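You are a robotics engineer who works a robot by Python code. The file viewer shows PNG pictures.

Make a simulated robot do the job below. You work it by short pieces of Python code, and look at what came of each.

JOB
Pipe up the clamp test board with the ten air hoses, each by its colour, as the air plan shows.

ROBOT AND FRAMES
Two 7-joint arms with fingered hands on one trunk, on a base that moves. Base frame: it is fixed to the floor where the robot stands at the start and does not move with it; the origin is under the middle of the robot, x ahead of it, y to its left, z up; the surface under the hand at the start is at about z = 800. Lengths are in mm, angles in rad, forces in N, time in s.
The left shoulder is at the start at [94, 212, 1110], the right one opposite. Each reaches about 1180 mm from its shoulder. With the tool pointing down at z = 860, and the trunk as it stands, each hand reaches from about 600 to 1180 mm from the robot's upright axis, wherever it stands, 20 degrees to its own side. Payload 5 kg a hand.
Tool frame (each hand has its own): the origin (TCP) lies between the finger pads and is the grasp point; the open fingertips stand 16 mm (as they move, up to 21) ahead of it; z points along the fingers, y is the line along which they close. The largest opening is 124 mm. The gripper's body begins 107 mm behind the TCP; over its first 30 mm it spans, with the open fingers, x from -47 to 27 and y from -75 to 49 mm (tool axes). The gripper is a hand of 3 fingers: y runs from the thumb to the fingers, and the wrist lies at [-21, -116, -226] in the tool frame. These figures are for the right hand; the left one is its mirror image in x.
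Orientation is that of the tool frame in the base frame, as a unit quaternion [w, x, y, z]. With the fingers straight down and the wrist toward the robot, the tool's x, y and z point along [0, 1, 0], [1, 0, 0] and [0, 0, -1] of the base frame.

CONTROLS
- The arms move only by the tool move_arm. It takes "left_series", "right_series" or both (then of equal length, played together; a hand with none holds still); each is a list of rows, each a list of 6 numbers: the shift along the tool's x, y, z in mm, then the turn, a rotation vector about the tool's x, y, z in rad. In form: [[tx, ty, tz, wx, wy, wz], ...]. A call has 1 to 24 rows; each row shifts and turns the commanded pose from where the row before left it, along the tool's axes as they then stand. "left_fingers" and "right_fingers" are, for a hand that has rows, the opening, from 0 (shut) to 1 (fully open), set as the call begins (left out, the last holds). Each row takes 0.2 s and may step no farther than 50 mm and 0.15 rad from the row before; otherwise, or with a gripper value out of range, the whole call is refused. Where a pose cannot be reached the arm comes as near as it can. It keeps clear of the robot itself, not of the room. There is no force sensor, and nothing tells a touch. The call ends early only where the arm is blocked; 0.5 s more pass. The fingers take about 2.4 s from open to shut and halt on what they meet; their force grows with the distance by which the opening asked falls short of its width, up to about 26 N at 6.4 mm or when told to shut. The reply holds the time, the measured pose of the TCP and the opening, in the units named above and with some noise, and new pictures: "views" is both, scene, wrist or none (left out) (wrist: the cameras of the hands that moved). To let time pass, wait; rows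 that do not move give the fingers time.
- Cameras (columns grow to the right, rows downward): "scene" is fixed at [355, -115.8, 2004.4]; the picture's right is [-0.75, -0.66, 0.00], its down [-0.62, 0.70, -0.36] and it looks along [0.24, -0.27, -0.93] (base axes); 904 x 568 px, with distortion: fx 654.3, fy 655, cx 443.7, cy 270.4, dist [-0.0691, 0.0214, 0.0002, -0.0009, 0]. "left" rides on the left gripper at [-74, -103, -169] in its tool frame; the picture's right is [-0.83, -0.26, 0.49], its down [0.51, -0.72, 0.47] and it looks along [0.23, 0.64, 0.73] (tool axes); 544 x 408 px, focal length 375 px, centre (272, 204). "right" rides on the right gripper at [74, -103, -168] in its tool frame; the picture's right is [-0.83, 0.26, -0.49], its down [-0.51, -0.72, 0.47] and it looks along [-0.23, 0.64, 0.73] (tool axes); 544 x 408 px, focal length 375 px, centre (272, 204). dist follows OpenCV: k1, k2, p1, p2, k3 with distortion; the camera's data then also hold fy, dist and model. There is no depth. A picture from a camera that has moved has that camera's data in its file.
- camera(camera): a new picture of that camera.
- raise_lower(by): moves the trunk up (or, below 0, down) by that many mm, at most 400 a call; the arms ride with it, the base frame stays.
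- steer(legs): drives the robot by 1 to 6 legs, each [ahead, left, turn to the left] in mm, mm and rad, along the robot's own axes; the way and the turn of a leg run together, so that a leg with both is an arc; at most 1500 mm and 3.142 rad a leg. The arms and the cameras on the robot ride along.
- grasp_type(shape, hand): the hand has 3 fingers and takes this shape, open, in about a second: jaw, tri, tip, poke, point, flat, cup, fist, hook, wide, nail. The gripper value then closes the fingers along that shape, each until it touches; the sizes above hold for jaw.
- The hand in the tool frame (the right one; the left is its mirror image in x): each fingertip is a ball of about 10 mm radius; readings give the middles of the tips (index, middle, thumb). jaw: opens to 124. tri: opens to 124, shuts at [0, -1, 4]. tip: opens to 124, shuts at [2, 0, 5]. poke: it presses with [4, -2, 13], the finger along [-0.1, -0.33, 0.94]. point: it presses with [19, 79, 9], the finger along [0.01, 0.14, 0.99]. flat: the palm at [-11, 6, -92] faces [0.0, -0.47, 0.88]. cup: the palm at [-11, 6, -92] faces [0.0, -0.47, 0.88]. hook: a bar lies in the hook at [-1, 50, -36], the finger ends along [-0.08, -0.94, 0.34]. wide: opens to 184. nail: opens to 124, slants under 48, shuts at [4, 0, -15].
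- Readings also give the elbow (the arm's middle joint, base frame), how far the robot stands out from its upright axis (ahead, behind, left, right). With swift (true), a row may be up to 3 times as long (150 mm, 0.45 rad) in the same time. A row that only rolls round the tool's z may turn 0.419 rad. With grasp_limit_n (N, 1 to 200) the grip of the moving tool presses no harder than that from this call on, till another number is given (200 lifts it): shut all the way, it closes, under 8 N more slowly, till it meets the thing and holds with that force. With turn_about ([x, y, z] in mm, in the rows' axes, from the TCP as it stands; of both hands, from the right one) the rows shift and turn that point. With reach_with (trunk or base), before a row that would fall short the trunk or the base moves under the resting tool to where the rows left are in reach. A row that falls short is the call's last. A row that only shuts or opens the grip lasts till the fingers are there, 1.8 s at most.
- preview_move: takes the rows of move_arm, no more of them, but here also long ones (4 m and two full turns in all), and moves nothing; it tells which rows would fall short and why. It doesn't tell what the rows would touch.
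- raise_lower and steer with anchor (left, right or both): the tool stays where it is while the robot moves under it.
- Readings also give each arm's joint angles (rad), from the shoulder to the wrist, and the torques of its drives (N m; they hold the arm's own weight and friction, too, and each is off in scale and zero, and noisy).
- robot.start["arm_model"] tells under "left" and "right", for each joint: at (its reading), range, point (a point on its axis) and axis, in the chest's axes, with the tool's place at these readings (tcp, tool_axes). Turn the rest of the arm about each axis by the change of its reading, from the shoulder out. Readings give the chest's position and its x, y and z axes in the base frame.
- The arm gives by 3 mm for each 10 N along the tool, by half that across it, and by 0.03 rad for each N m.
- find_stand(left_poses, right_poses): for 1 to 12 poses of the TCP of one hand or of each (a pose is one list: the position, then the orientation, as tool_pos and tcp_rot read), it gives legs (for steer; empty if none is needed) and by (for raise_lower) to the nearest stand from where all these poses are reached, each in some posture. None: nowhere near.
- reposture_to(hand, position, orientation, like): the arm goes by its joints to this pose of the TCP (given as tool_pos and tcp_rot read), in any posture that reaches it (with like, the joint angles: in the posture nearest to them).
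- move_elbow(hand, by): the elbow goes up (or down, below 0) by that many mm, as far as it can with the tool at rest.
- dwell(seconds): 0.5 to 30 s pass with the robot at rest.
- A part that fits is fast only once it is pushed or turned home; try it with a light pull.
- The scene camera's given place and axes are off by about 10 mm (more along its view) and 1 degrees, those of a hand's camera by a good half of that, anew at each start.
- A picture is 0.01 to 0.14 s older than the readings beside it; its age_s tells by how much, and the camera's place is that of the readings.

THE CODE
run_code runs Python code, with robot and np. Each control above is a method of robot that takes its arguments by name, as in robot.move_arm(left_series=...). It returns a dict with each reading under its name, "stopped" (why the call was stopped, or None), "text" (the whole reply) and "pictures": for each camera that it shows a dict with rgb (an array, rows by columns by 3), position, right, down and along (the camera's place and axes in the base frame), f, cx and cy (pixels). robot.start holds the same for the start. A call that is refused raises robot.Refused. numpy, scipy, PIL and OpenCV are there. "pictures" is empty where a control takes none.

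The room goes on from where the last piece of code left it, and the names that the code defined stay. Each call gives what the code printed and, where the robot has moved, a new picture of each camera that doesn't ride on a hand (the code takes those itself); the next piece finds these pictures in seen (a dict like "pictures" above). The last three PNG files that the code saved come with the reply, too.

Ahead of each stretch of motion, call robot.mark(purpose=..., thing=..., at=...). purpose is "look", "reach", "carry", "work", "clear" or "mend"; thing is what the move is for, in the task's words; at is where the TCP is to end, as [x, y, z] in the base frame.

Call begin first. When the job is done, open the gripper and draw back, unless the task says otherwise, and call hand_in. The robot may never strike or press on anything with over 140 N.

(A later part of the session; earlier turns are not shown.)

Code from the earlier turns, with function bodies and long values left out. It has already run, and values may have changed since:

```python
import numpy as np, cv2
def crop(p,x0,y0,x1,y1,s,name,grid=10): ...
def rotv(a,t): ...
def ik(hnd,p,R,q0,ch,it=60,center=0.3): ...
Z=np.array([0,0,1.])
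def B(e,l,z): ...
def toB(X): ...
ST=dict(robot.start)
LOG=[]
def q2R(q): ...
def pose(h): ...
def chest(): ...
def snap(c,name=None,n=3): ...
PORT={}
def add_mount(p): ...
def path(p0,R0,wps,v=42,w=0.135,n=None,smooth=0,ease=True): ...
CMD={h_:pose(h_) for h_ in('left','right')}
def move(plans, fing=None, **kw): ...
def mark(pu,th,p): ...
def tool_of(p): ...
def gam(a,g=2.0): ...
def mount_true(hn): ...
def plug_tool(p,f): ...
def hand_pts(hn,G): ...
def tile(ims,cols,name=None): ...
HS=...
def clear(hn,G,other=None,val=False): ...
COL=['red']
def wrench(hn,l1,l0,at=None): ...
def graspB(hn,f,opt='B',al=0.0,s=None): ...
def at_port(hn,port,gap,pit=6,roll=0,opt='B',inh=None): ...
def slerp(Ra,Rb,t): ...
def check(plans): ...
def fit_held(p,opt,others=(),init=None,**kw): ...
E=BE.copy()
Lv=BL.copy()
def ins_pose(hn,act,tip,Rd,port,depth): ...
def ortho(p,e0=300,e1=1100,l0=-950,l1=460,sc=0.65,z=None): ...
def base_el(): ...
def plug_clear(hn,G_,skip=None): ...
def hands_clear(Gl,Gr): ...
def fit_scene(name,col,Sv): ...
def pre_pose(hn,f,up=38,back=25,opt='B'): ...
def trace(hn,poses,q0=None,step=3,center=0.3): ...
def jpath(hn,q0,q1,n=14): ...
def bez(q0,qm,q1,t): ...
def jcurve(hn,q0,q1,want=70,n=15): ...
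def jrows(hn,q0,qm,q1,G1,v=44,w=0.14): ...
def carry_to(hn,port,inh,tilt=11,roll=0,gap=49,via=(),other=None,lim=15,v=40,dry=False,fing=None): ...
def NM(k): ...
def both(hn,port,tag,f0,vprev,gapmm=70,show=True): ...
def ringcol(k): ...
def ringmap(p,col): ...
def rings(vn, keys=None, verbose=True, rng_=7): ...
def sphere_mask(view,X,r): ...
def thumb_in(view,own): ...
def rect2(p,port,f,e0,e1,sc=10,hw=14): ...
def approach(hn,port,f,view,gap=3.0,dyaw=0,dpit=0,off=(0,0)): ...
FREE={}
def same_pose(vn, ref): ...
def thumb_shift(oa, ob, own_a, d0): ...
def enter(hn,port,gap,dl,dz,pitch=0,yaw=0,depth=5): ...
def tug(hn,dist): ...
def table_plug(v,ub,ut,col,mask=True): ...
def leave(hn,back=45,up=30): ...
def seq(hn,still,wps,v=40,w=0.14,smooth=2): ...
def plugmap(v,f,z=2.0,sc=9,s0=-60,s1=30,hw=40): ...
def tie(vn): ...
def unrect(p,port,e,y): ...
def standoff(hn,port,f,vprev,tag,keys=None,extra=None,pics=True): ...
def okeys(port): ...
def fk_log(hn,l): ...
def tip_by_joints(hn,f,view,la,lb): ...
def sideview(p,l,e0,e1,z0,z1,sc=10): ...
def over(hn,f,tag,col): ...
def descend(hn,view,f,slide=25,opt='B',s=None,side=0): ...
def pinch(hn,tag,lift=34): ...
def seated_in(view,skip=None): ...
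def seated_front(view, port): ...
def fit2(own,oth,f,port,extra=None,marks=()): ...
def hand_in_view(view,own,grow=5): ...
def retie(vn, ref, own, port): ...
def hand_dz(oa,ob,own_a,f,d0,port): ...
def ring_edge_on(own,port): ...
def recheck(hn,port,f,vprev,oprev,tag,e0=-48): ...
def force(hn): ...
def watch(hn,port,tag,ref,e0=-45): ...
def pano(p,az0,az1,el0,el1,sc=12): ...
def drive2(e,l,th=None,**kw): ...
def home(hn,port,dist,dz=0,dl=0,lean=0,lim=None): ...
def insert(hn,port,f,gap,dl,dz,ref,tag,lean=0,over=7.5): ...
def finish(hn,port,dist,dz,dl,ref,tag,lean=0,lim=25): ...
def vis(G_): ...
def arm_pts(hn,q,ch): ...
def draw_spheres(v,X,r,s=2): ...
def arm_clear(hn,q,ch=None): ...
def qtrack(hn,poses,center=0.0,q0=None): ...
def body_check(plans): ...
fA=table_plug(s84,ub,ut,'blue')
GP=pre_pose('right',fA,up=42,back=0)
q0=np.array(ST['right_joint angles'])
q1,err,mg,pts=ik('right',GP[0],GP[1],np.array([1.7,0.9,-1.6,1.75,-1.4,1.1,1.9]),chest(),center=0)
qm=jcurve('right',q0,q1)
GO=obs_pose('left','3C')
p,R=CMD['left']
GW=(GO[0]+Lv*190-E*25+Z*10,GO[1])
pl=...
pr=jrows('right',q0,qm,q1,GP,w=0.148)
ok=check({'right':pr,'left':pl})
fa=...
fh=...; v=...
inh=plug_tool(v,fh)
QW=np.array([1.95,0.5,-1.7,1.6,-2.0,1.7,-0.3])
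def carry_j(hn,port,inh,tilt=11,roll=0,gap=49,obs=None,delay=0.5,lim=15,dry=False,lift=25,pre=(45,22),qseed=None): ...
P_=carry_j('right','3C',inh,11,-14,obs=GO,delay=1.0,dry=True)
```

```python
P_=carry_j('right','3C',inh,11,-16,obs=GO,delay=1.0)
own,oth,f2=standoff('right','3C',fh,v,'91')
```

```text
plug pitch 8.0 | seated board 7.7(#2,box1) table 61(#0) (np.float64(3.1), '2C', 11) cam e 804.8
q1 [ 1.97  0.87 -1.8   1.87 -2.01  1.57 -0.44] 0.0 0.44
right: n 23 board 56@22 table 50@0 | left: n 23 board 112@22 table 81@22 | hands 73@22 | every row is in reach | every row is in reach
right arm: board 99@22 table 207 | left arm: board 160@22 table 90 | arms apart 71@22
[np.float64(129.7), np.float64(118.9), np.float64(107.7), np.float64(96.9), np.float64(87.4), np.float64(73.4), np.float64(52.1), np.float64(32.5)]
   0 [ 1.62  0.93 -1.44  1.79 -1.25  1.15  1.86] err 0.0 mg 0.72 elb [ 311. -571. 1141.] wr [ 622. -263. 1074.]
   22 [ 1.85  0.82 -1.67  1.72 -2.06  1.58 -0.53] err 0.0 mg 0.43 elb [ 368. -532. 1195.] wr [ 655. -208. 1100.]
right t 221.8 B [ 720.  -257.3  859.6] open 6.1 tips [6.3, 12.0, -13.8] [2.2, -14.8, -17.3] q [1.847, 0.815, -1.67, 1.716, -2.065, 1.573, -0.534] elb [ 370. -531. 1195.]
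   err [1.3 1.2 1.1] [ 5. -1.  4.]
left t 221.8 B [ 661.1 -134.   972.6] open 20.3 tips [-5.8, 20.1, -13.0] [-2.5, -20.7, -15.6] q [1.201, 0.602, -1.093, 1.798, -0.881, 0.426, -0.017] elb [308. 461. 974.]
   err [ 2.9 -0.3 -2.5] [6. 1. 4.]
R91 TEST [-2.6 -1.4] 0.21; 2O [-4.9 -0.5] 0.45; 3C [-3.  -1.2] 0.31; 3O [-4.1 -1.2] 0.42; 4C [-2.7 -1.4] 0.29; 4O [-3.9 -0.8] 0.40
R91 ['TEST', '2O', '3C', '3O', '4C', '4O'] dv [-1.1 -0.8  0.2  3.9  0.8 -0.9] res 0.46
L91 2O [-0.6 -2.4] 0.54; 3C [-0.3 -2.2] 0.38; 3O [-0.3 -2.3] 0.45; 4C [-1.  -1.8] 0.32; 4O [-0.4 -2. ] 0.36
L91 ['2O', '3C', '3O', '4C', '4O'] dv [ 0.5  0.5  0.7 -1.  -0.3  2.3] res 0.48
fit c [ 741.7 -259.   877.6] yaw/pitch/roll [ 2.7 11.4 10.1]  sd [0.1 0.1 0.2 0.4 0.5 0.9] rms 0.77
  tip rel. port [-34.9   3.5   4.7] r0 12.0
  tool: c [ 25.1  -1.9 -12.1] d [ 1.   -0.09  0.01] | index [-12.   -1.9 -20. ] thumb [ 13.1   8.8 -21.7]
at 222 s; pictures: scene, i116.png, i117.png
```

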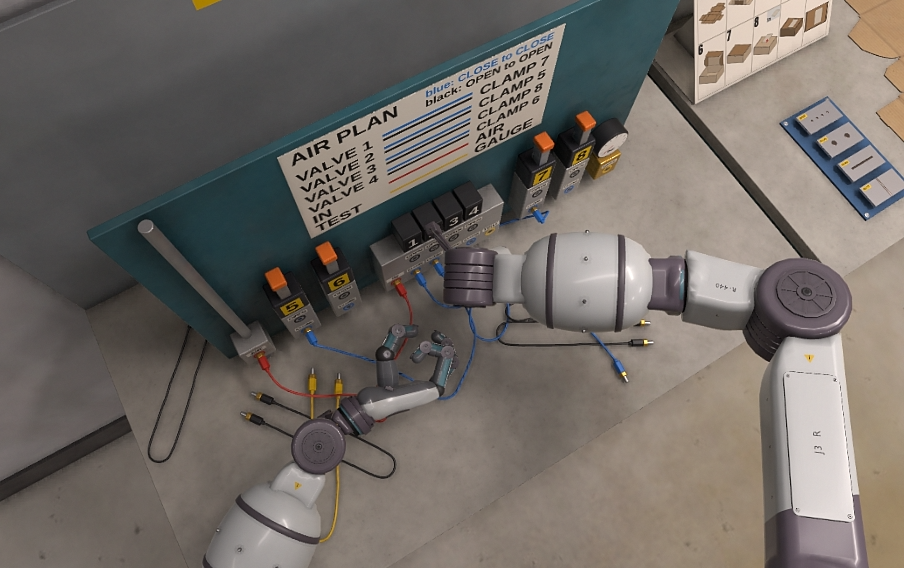

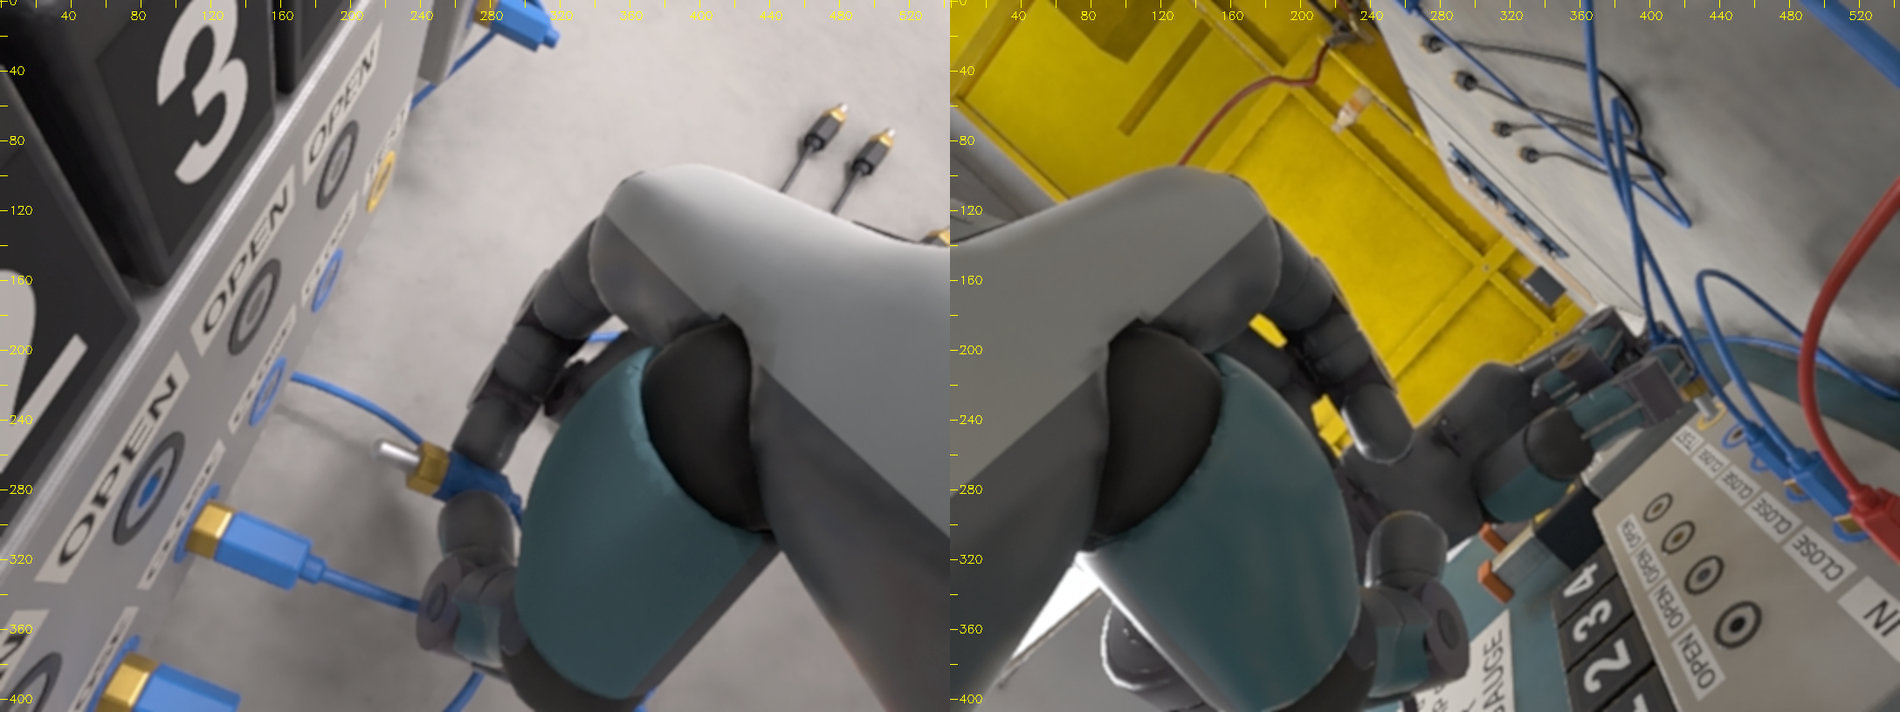

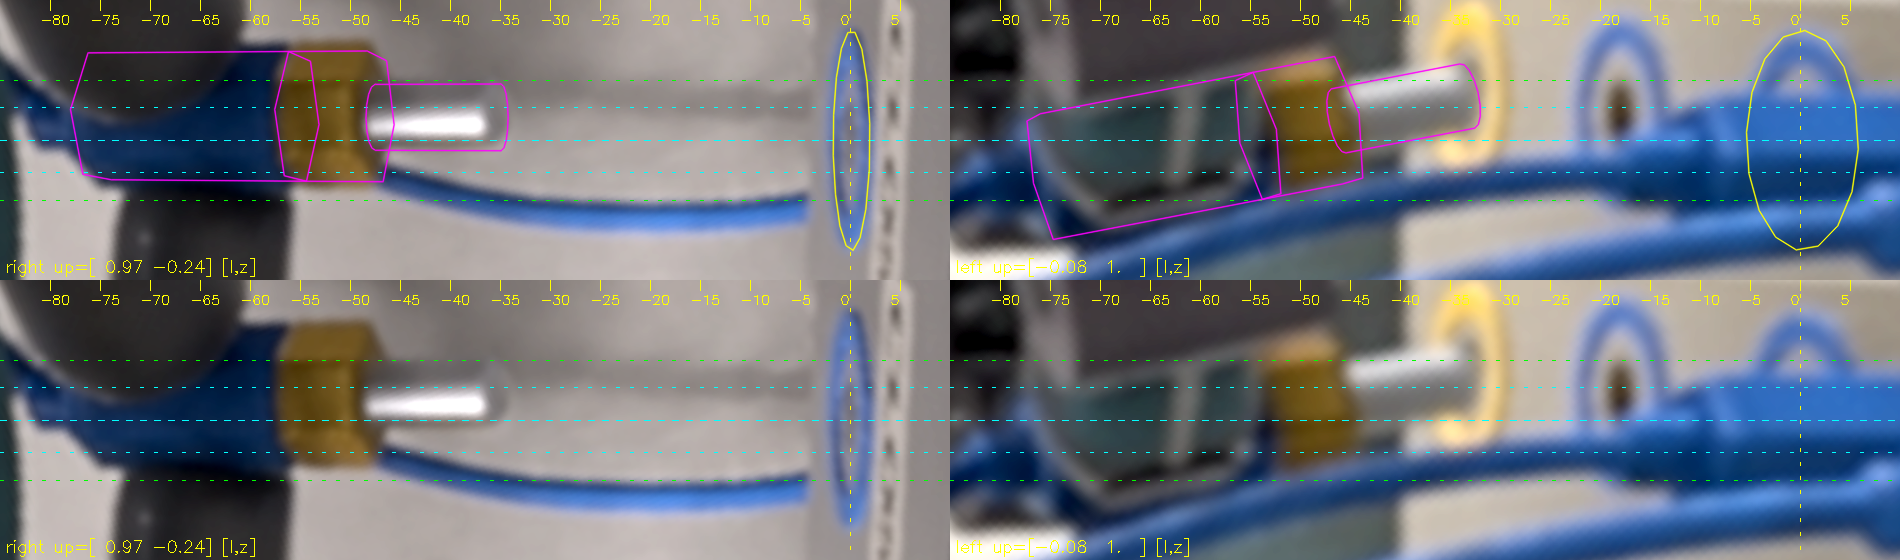

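```python
def seat_clear(hn,port,f,view,dyaw,dpit):
    act=tool_of(view);tip=f[0]+f[1]*12.7;Rd=rotv(Z,np.radians(dyaw))@rotv(-Lv,np.radians(dpit));g=ins_pose(hn,act,tip,Rd,port,12.7);p,R=CMD[hn];g=(g[0]+act[0]-p,g[1])
    print('seated:',clear(hn,g),plug_clear(hn,g),'cam e',toB(g[0]+g[1]@mount_true(hn)[0])[0].round(1))
for dp in(0,-2,-4): seat_clear('right','3C',f2,own,-2.7,dp)
approach('right','3C',f2,own,gap=4,dyaw=-2.0,dpit=-2,off=(0,-0.5))
own2,oth2,fb=recheck('right','3C',f2,own,oth,'92')
```

```text
seated: board 7.5(#19,box0) table 57(#0) (np.float64(-0.7), '2C', 11) cam e 806.3
seated: board 0.6(#19,box0) table 58(#0) (np.float64(0.5), '2C', 11) cam e 812.8
seated: board -6.3(#19,box0) table 60(#0) (np.float64(1.7), '2C', 11) cam e 819.3
right t 223.1 B [ 749.6 -258.8  855.5] open 6.1 tips [6.3, 12.0, -13.8] [2.2, -14.8, -17.3] q [1.866, 0.757, -1.677, 1.593, -2.018, 1.574, -0.572] elb [ 387. -513. 1194.]
   err [0.6 1.9 0.9] [ 4. -5.  2.]
  by readings [-3.8  1.  -2.2]
  watcher shift [-0.1   0.29] 1038 hand de,dz [0.12 0.72] corr 0.14
  ring edge-on e,y,contrast 1.2 2.2 0.0 NOT used
  TIP [-3.8  1.  -1.5]
at 223 s; pictures: scene, i118.png
```

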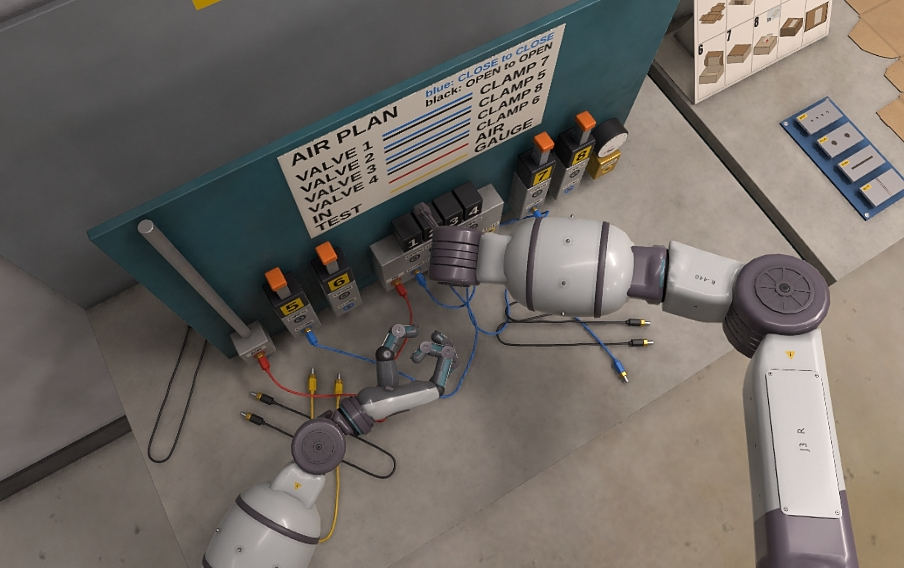

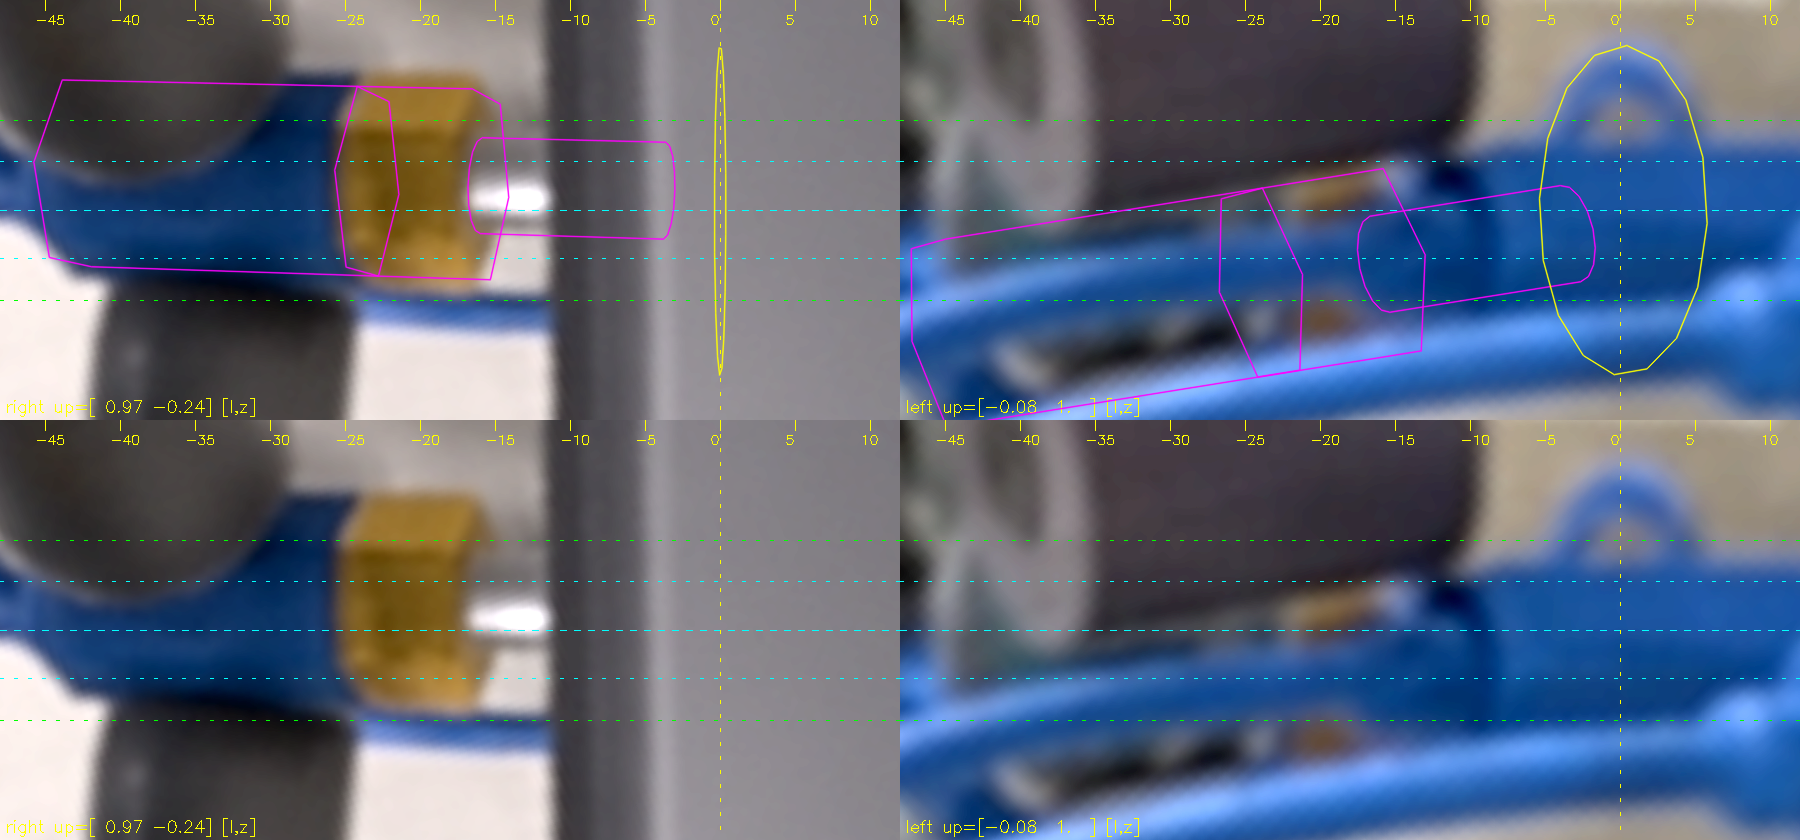

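```python
insert('right','3C',fb,3.8,-0.8,1.2,oth,'93',lean=2)
```

```text
right t 224.2 B [ 758.8 -262.3  856.6] open 5.2 tips [6.3, 12.0, -13.8] [2.2, -14.8, -17.3] q [1.866, 0.75, -1.676, 1.571, -2.016, 1.569, -0.586] elb [ 389. -507. 1195.]
   err [ 0.9 -0.8 -0. ] [-0. -5.  2.]
hand pushes with [3.2 0.  0.8] res [ 0.3 -0.5 -0.3 -0.3  0.3  0.2  0.5] | full [ 1.2 -1.2  1.2] [ 0.29 -0.51  0.24]
right t 225.5 B [ 767.  -262.8  859.4] open 5.1 tips [7.0, 11.9, -13.8] [-2.9, -13.9, -18.1] q [1.866, 0.742, -1.674, 1.555, -2.035, 1.557, -0.578] elb [ 394. -507. 1196.]
   err [-7.4 -1.6 -0.1] [-2.  2. -5.]
hand pushes with [23.5  3.1  3.2] res [ 0.  -0.4 -0.8  1.1  0.2  0.3  1.7] | full [26.4  2.   3.3] [0.28 0.67 0.06]
  camera e 806.4
right t 226.2 B [ 764.3 -261.   860. ] open 5.0 tips [7.0, 11.9, -13.8] [-2.1, -13.3, -18.2] q [1.866, 0.75, -1.672, 1.573, -2.039, 1.56, -0.571] elb [ 390. -505. 1197.]
   err [-0.1  0.2  0.5] [ 0. -0. -3.]
hand pushes with [2.  3.1 4. ] res [-0.1  0.2 -0.4  1.1  0.4  0.   1.6] | full [6.3 3.5 3.5] [-0.18  0.95 -0.12]
at 226 s; pictures: scene, i119.png
```

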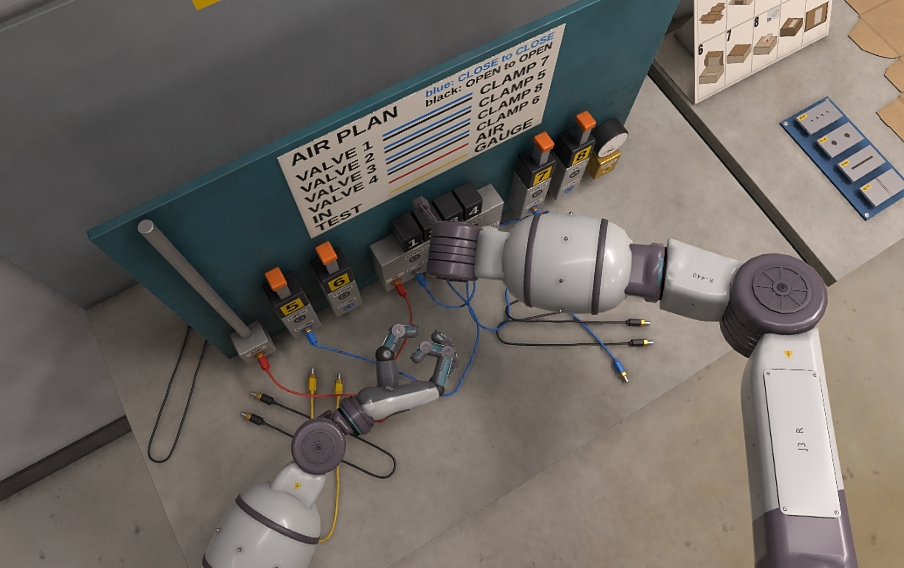

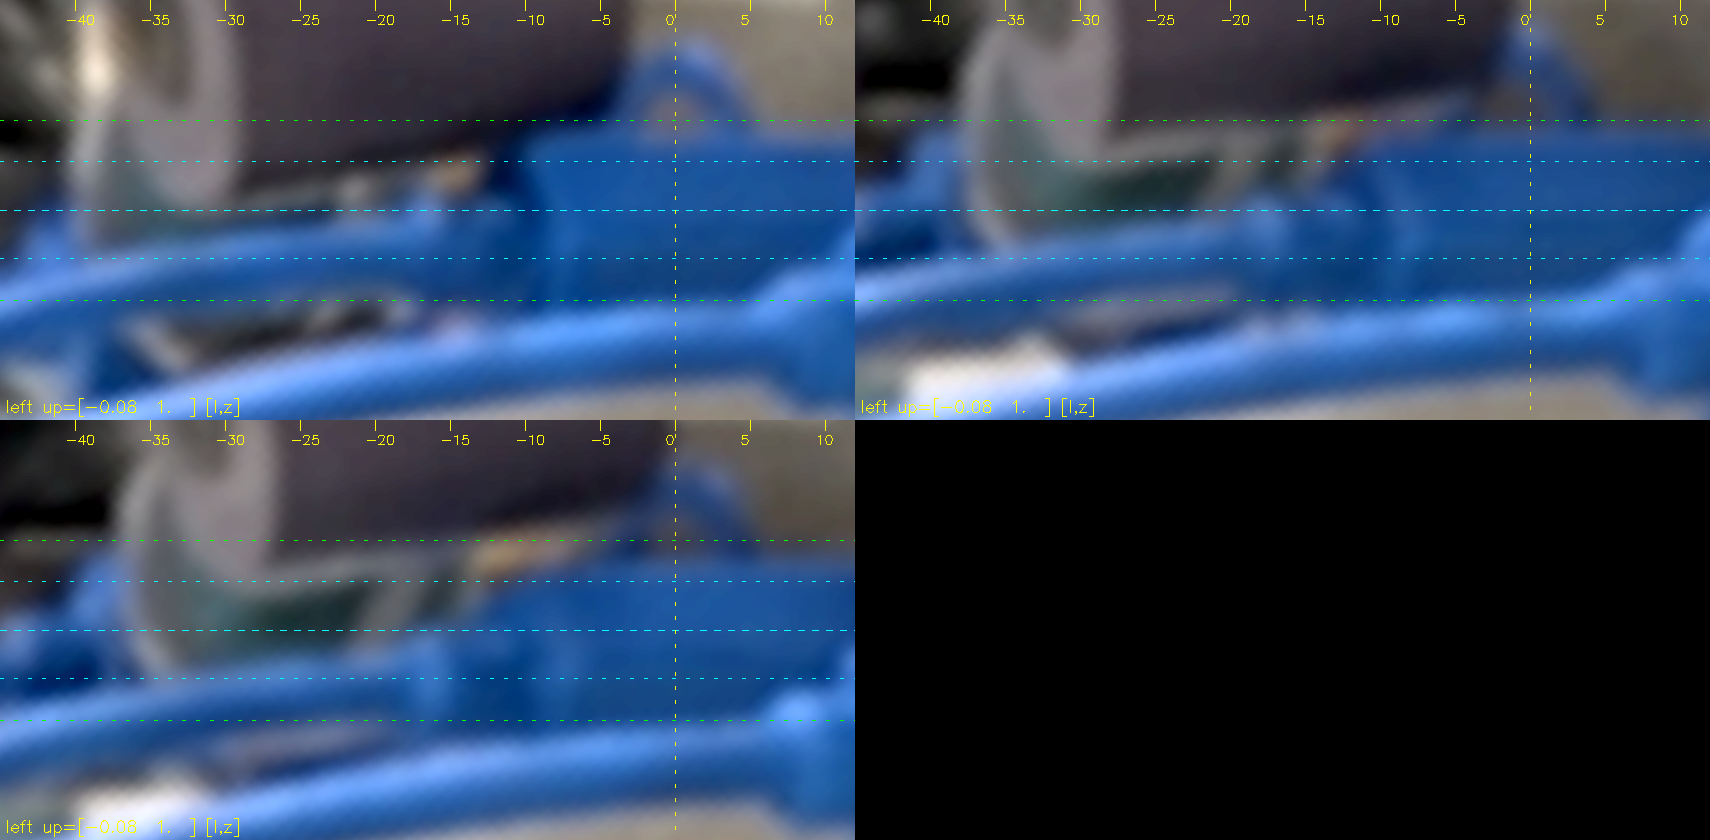

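```python
a=snap('right','R94',n=5);b=snap('left','L94',n=5)
tile([gam(crop(a,130,190,370,408,4,None,10),1.5),gam(crop(b,340,140,520,300,5,None,10),1.6)],2)
tile([gam(crop(own2,130,190,370,408,4,None,10),1.5),gam(crop(oth2,340,140,520,300,5,None,10),1.6)],2)
print(HS[9:14]);print(plug_clear('right',pose('right')))
X,r=hand_pts('right',pose('right'));print(np.c_[toB(X-PORT['2C']),r][9:14].round(1))
print(ST['right_fingertips'])
```

```text
[[ -24.   28. -112.   14.]
 [   3.  -17.  -17.   12.]
 [   3.  -38.  -28.   14.]
 [   3.  -52.  -55.   20.]
 [   3.  -48.  -90.   27.]]
(np.float64(3.8), '2C', 11)
[[-71.  -94.1  78.2  14. ]
 [-24.6 -27.7   5.9  12. ]
 [-26.1 -10.4  22.2  14. ]
 [-31.   -4.2  51.5  20. ]
 [-38.  -17.5  83.4  27. ]]
[[7.0, 11.9, -13.8], [-12.6, -2.8, -70.9], [-2.1, -13.3, -18.2]]
at 226 s; pictures: i120.png, i121.png
```

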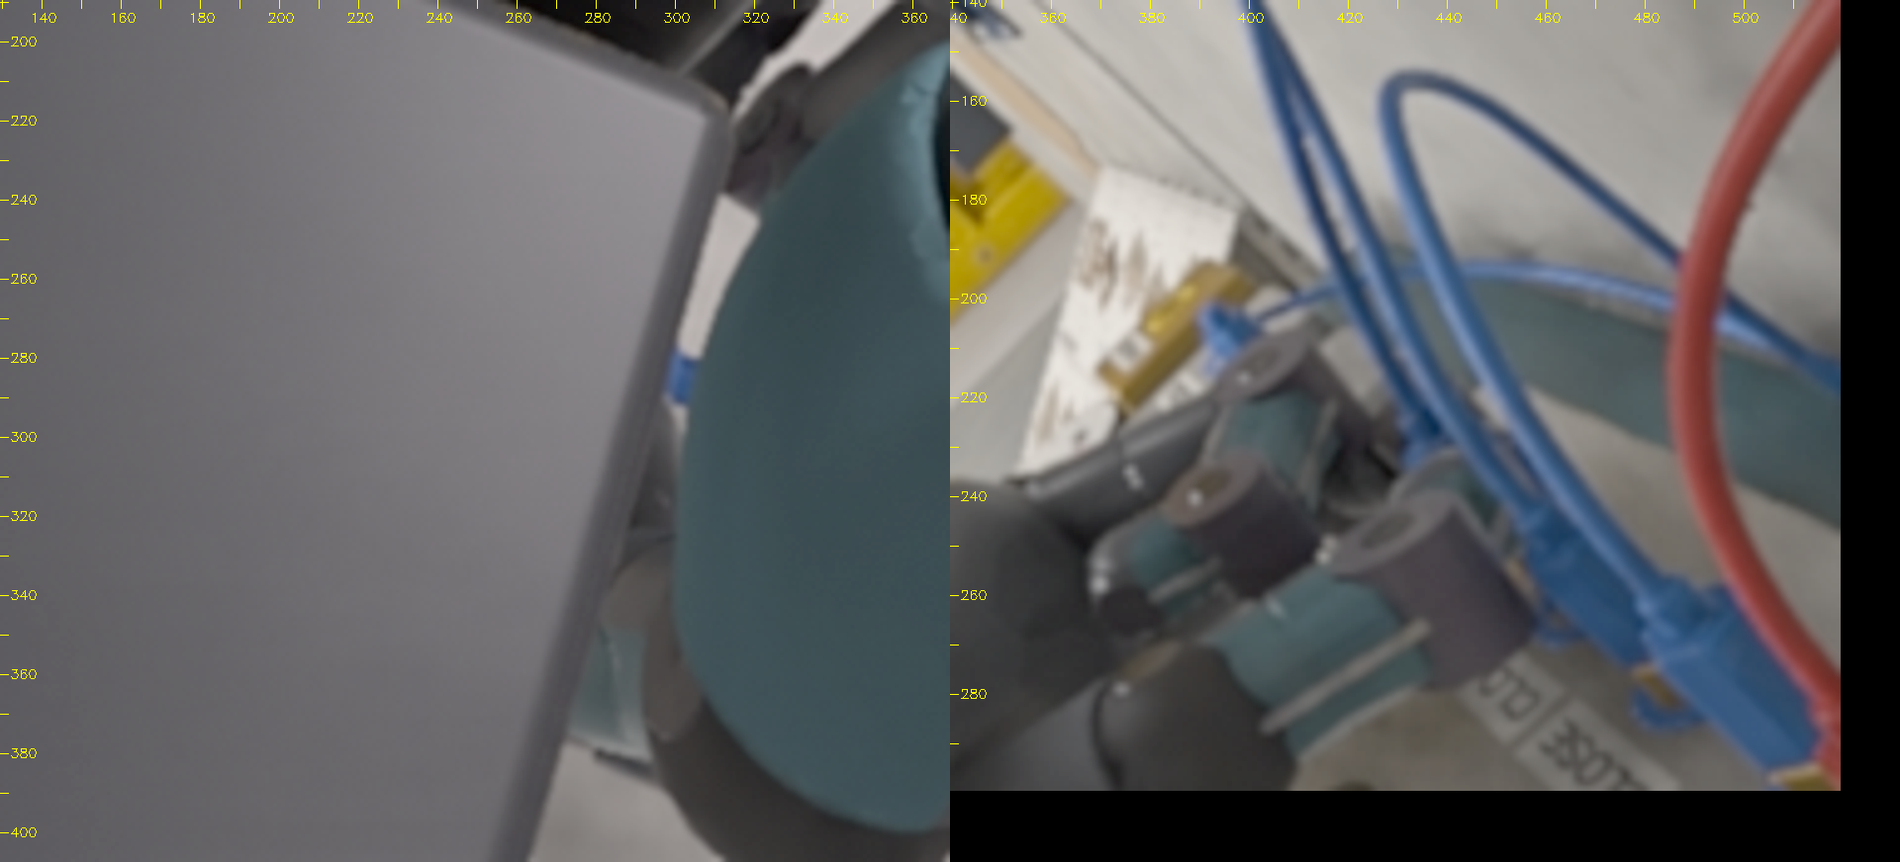

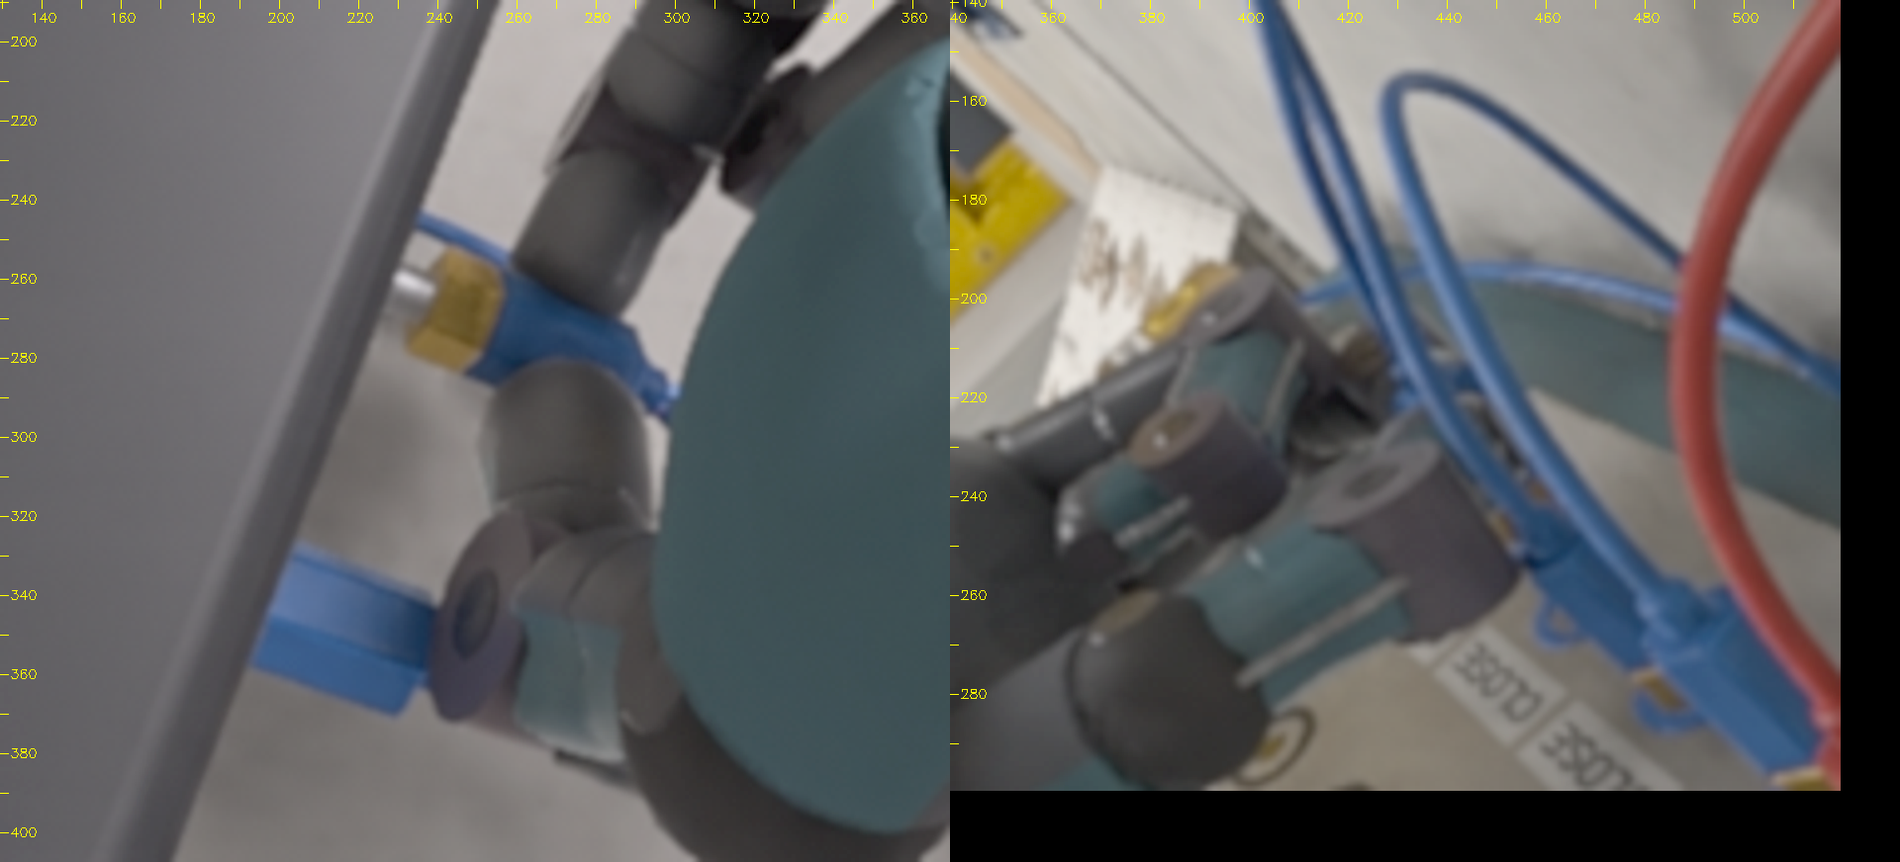

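```python
for l in LOG:
    p=toB(np.array(l['right_tool_pos']))
    if p[0]>742 and p[2]<900:
        R=q2R(l['right_tcp_rot']);t=l['right_fingertips']
        print(l['time'],p.round(1),'idx',t[0],'th',t[2],'tilt',round(np.degrees(np.arcsin(R[:,2]@E)),1),'roll',round(np.degrees(np.arcsin(R[:,2]@Lv)),1),'yaw',round(np.degrees(np.arctan2(R[:,0]@Lv,R[:,0]@E)),1),'idxE',round((np.array(l['right_tool_pos'])+R@t[0])@E,1),'thE',round((np.array(l['right_tool_pos'])+R@t[2])@E,1))
```

```text
123.0 [ 748.4 -181.2  862.5] idx [7.5, 12.3, -13.8] th [3.2, -13.3, -16.5] tilt 10.7 roll 13.8 yaw -3.4 idxE 753.0 thE 748.6
124.1 [ 754.7 -179.7  863.7] idx [7.5, 12.3, -13.8] th [2.4, -13.7, -15.9] tilt 10.6 roll 13.7 yaw -3.4 idxE 759.4 thE 754.3
125.5 [ 766.8 -180.6  866.1] idx [7.5, 12.3, -13.8] th [1.4, -14.0, -17.1] tilt 10.7 roll 13.9 yaw -3.4 idxE 771.5 thE 765.2
126.0 [ 769.  -180.3  864.8] idx [7.5, 12.3, -13.8] th [2.1, -14.0, -16.9] tilt 10.6 roll 13.6 yaw -3.2 idxE 773.7 thE 768.1
126.9 [ 766.2 -179.7  864.8] idx [8.1, 11.0, -13.6] th [4.8, -15.0, -15.9] tilt 10.6 roll 13.6 yaw -3.4 idxE 771.5 thE 768.2
148.3 [ 748.  -445.8  862. ] idx [9.6, 8.9, -12.9] th [1.3, -15.7, -15.7] tilt 8.3 roll 9.5 yaw -5.9 idxE 754.9 thE 748.2
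149.4 [ 753.9 -445.5  861.9] idx [9.6, 8.9, -12.9] th [1.3, -15.7, -15.7] tilt 8.4 roll 9.5 yaw -5.8 idxE 760.8 thE 754.1
150.8 [ 767.  -444.9  865.6] idx [9.6, 8.9, -12.9] th [-0.1, -15.6, -15.7] tilt 11.3 roll 9.3 yaw -6.4 idxE 773.2 thE 765.1
151.2 [ 768.3 -443.8  866.1] idx [9.6, 8.9, -12.9] th [-0.1, -15.6, -15.7] tilt 11.3 roll 9.3 yaw -6.4 idxE 774.4 thE 766.3
152.2 [ 765.2 -443.8  865. ] idx [9.6, 8.9, -12.9] th [1.6, -16.0, -15.7] tilt 11.3 roll 9.3 yaw -6.3 idxE 771.4 thE 764.9
167.6 [ 747.1 -221.6  865.4] idx [5.9, 11.3, -14.4] th [2.5, -14.8, -15.8] tilt 10.7 roll 13.7 yaw -4.5 idxE 749.8 thE 747.1
168.3 [ 747.5 -222.1  862.9] idx [5.9, 11.3, -14.4] th [2.5, -14.8, -15.8] tilt 10.7 roll 13.7 yaw -4.5 idxE 750.3 thE 747.5
169.6 [ 755.9 -221.3  863.3] idx [5.9, 11.3, -14.4] th [2.5, -14.8, -15.8] tilt 10.7 roll 13.7 yaw -4.5 idxE 758.6 thE 755.9
171.1 [ 769.7 -219.   865.3] idx [7.0, 12.1, -14.0] th [1.8, -13.6, -17.0] tilt 10.9 roll 13.7 yaw -4.7 idxE 773.5 thE 768.7
171.9 [ 770.9 -219.6  866.7] idx [6.9, 11.6, -13.4] th [1.8, -13.6, -17.0] tilt 10.9 roll 13.9 yaw -4.7 idxE 774.8 thE 770.0
172.6 [ 772.9 -220.3  866.3] idx [5.8, 11.9, -14.1] th [1.2, -14.1, -17.4] tilt 11.9 roll 13.4 yaw -4.6 idxE 775.3 thE 770.9
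173.4 [ 770.1 -220.1  866. ] idx [5.8, 11.9, -14.1] th [3.2, -14.6, -15.4] tilt 11.9 roll 13.4 yaw -4.4 idxE 772.6 thE 770.5
192.3 [747.1  44.3 864.9] idx [7.6, 10.1, -13.5] th [3.6, -14.8, -15.5] tilt 10.2 roll 18.1 yaw -2.6 idxE 752.3 thE 747.7
195.1 [753.4  44.9 864.5] idx [5.9, 10.3, -14.1] th [3.9, -14.3, -16.4] tilt 10.4 roll 18.1 yaw -2.7 idxE 756.7 thE 754.1
198.8 [768.9  42.4 866.6] idx [5.9, 10.3, -14.1] th [0.7, -13.9, -15.8] tilt 10.4 roll 18.1 yaw -2.7 idxE 772.3 thE 766.6
199.6 [764.9  43.4 865.9] idx [5.9, 10.3, -14.1] th [2.7, -14.4, -16.0] tilt 10.5 roll 18.2 yaw -2.7 idxE 768.2 thE 764.5
223.1 [ 749.6 -258.8  855.5] idx [6.3, 12.0, -13.8] th [2.2, -14.8, -17.3] tilt 9.5 roll 15.8 yaw -4.5 idxE 753.2 thE 749.4
224.2 [ 758.8 -262.3  856.6] idx [6.3, 12.0, -13.8] th [2.2, -14.8, -17.3] tilt 9.6 roll 15.6 yaw -4.5 idxE 762.3 thE 758.5
225.5 [ 767.  -262.8  859.4] idx [7.0, 11.9, -13.8] th [-2.9, -13.9, -18.1] tilt 11.2 roll 15.4 yaw -4.9 idxE 770.8 thE 761.1
226.2 [ 764.3 -261.   860. ] idx [7.0, 11.9, -13.8] th [-2.1, -13.3, -18.2] tilt 11.3 roll 15.5 yaw -4.8 idxE 768.1 thE 759.1
at 226 s; pictures: none, as the robot has not moved
```

```python
p,R=CMD['right'];mark('work','blue hose plug into VALVE 3 CLOSE',p+E*6+Z*5)
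move({'right':[(p-E*1+Z*2.5,R),(p-E*0.5+Z*5,R),(p+E*2.5+Z*5.5,R),(p+E*6+Z*5.5,R)]});wrench('right',LOG[-1],FREE['right'])
tile([watch('right','3C','95a',oth)],1)
```

```text
right t 227.3 B [ 766.8 -261.9  863.8] open 3.9 tips [7.1, 12.1, -13.5] [-2.1, -13.3, -18.2] q [1.869, 0.745, -1.669, 1.562, -2.032, 1.566, -0.581] elb [ 391. -504. 1198.]
   err [-3.6 -0.6 -1.2] [-0.  4. -4.]
hand pushes with [13.6  4.5  5.3] res [-0.1 -1.  -0.7  1.   0.4  0.5  2.3] | full [15.4  2.2  5.8] [0.58 0.37 0.27]
at 227 s; pictures: scene, i122.png
```

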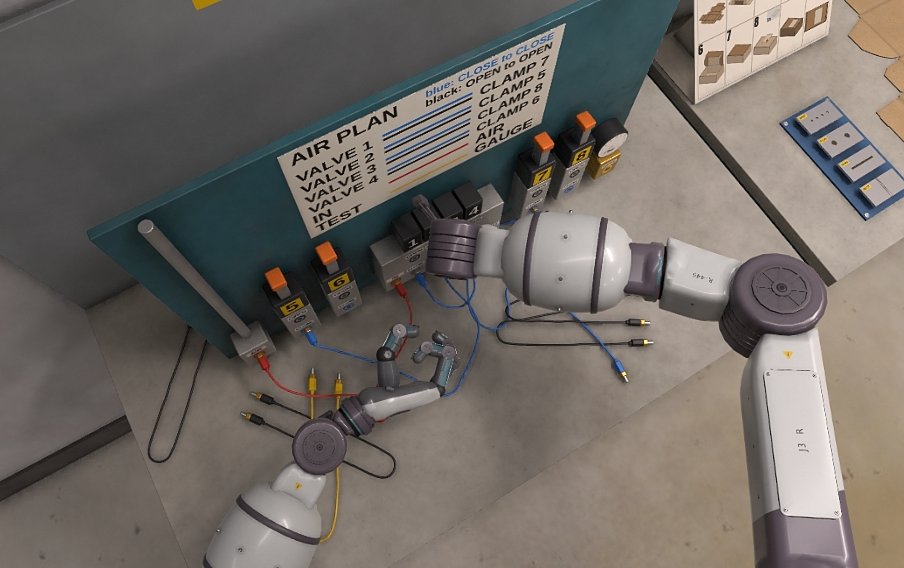

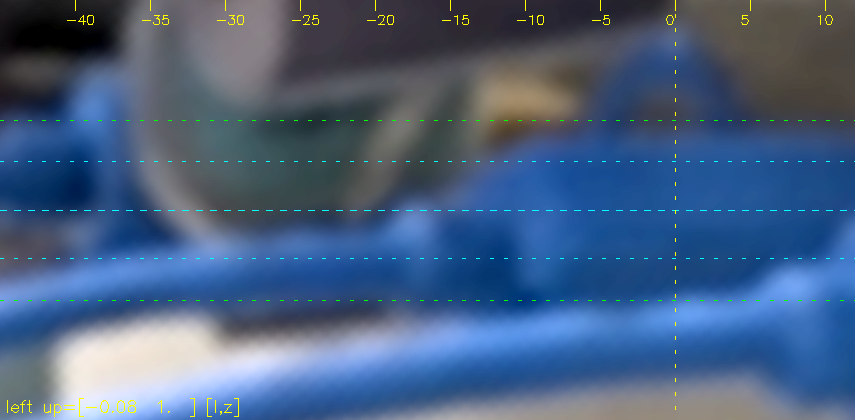

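```python
p,R=CMD['right'];mark('mend','blue hose plug at VALVE 3 CLOSE',p-E*42)
move({'right':[(p-E*6,R),(p-E*14,R),(p-E*27,R),(p-E*38,R),(p-E*42,R)]});wrench('right',LOG[-1],FREE['right'])
v=snap('right','R96',n=5);add_mount(v);fh=fit_held(v,'B')
own,oth,f2=standoff('right','3C',fh,v,'96')
```

```text
right t 228.8 B [ 728.  -260.2  864.5] open 3.9 tips [6.8, 12.0, -14.6] [-3.4, -13.5, -18.2] q [1.861, 0.801, -1.677, 1.686, -2.044, 1.583, -0.517] elb [ 370. -526. 1200.]
   err [-0.4  1.  -0.5] [-0.  1. -0.]
hand pushes with [-1.5  0.7  1.5] res [ 1.1  0.2 -1.3  0.3 -0.1 -0.2 -0.2] | full [-0.2  1.3  1.4] [-0.14  0.32 -0.14]
fit c [ 746.8 -258.7  876.7] yaw/pitch/roll [12.8  5.4 47.2]  sd [0.2 0.2 0.9 0.6 1.3 2.4] rms 0.62
  tool: c [19.5 -4.4 -8. ] d [ 0.95 -0.26  0.16] | index [-13.    1.1 -17.4] thumb [ 12.9  10.2 -21. ]
R96 TEST [-5.4  1.6] 0.18; 2O(x) [-9.1  3.3] 0.30; 3C [-5.7  1.3] 0.28; 3O [-8.6  3.2] 0.30; 4C [-5.5  1.4] 0.24; 4O [-7.9  2.6] 0.31
R96 ['TEST', '3C', '3O', '4C', '4O'] dv [-2.6 -2.   1.8  2.2 -1.2 -1.4] res 0.39
L96 2O [ 0.1 -2. ] 0.55; 3C [ 0.1 -1.9] 0.37; 3O [ 0.1 -1.8] 0.45; 4C [-0.5 -1.4] 0.27; 4O [ 0.  -1.6] 0.36
L96 ['2O', '3C', '3O', '4C', '4O'] dv [ 0.3  0.4  0.8 -0.6 -1.2  1.7] res 0.38
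fit c [ 744.7 -259.   880.7] yaw/pitch/roll [17.7 11.5 10.9]  sd [0.1 0.1 0.2 0.4 0.5 0.9] rms 0.82
  tip rel. port [-32.5   6.6   7.9] r0 11.0
  tool: c [ 19.3  -5.4 -10.2] d [ 0.93 -0.37  0.07] | index [-12.    0.7 -18.3] thumb [ 14.2   9.7 -18.7]
at 229 s; pictures: scene, i123.png, i124.png
```

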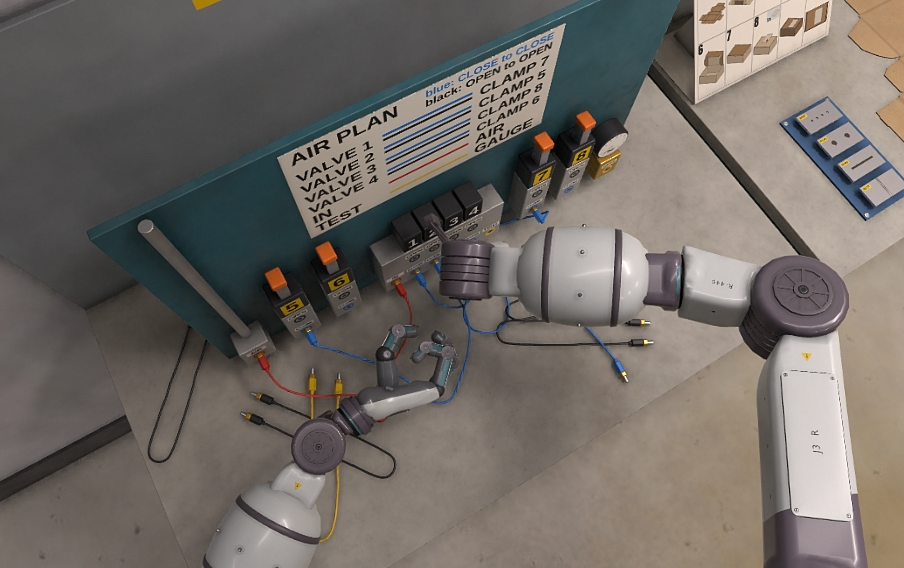

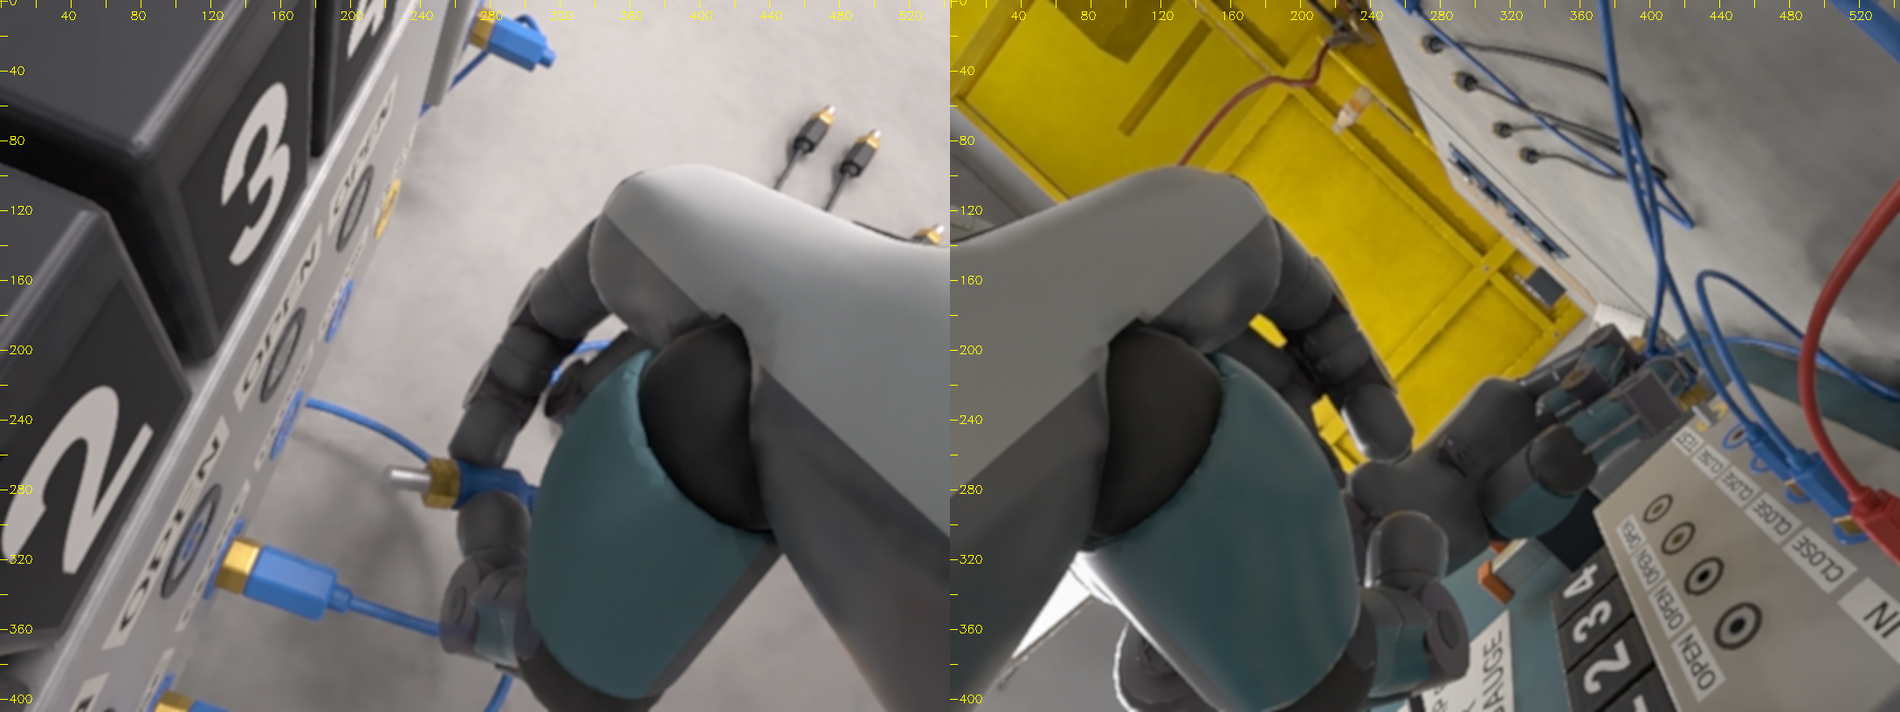

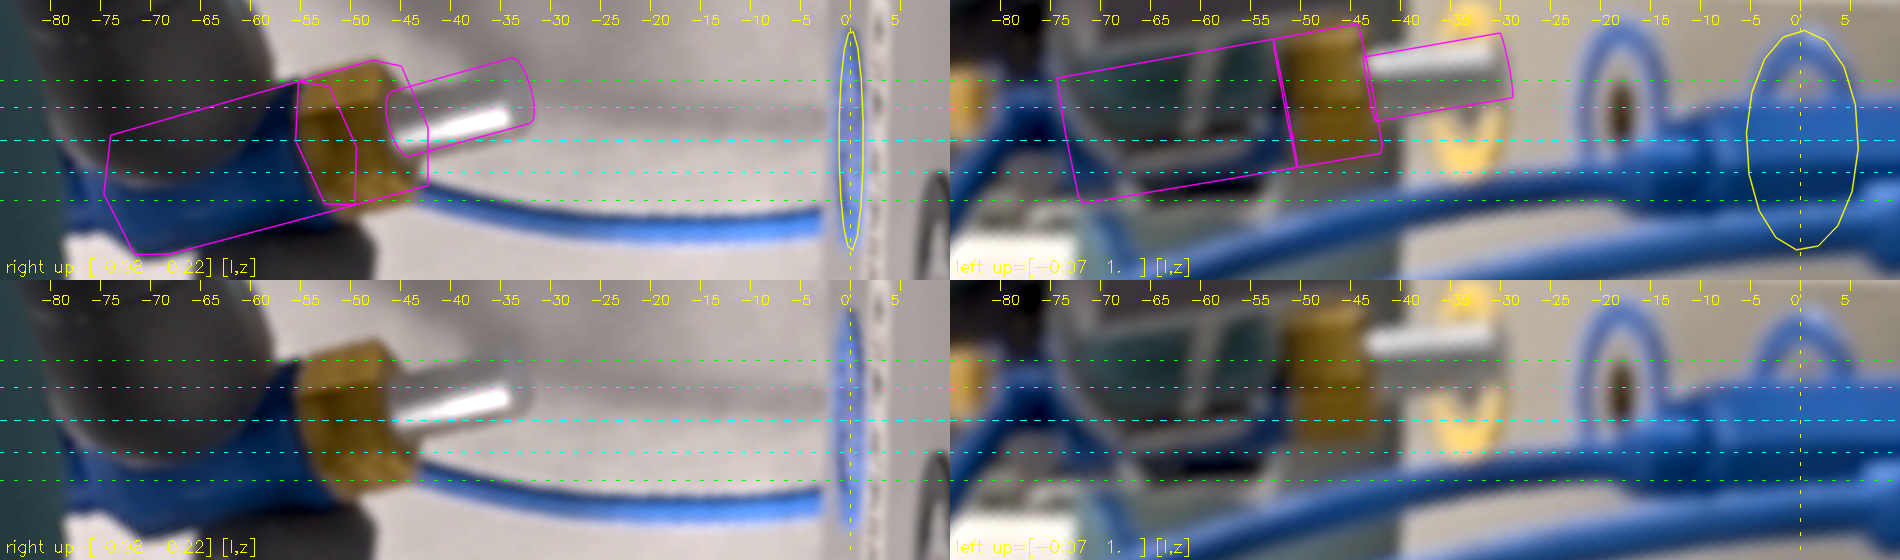

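```python
sc=snap('scene','S96',n=4)
tile([gam(ortho(sc,380,830,-640,-60,1.6),1.3),gam(ortho(own,380,830,-640,-60,1.6),1.3)],2)
```

```text
at 229 s; pictures: i125.png
```

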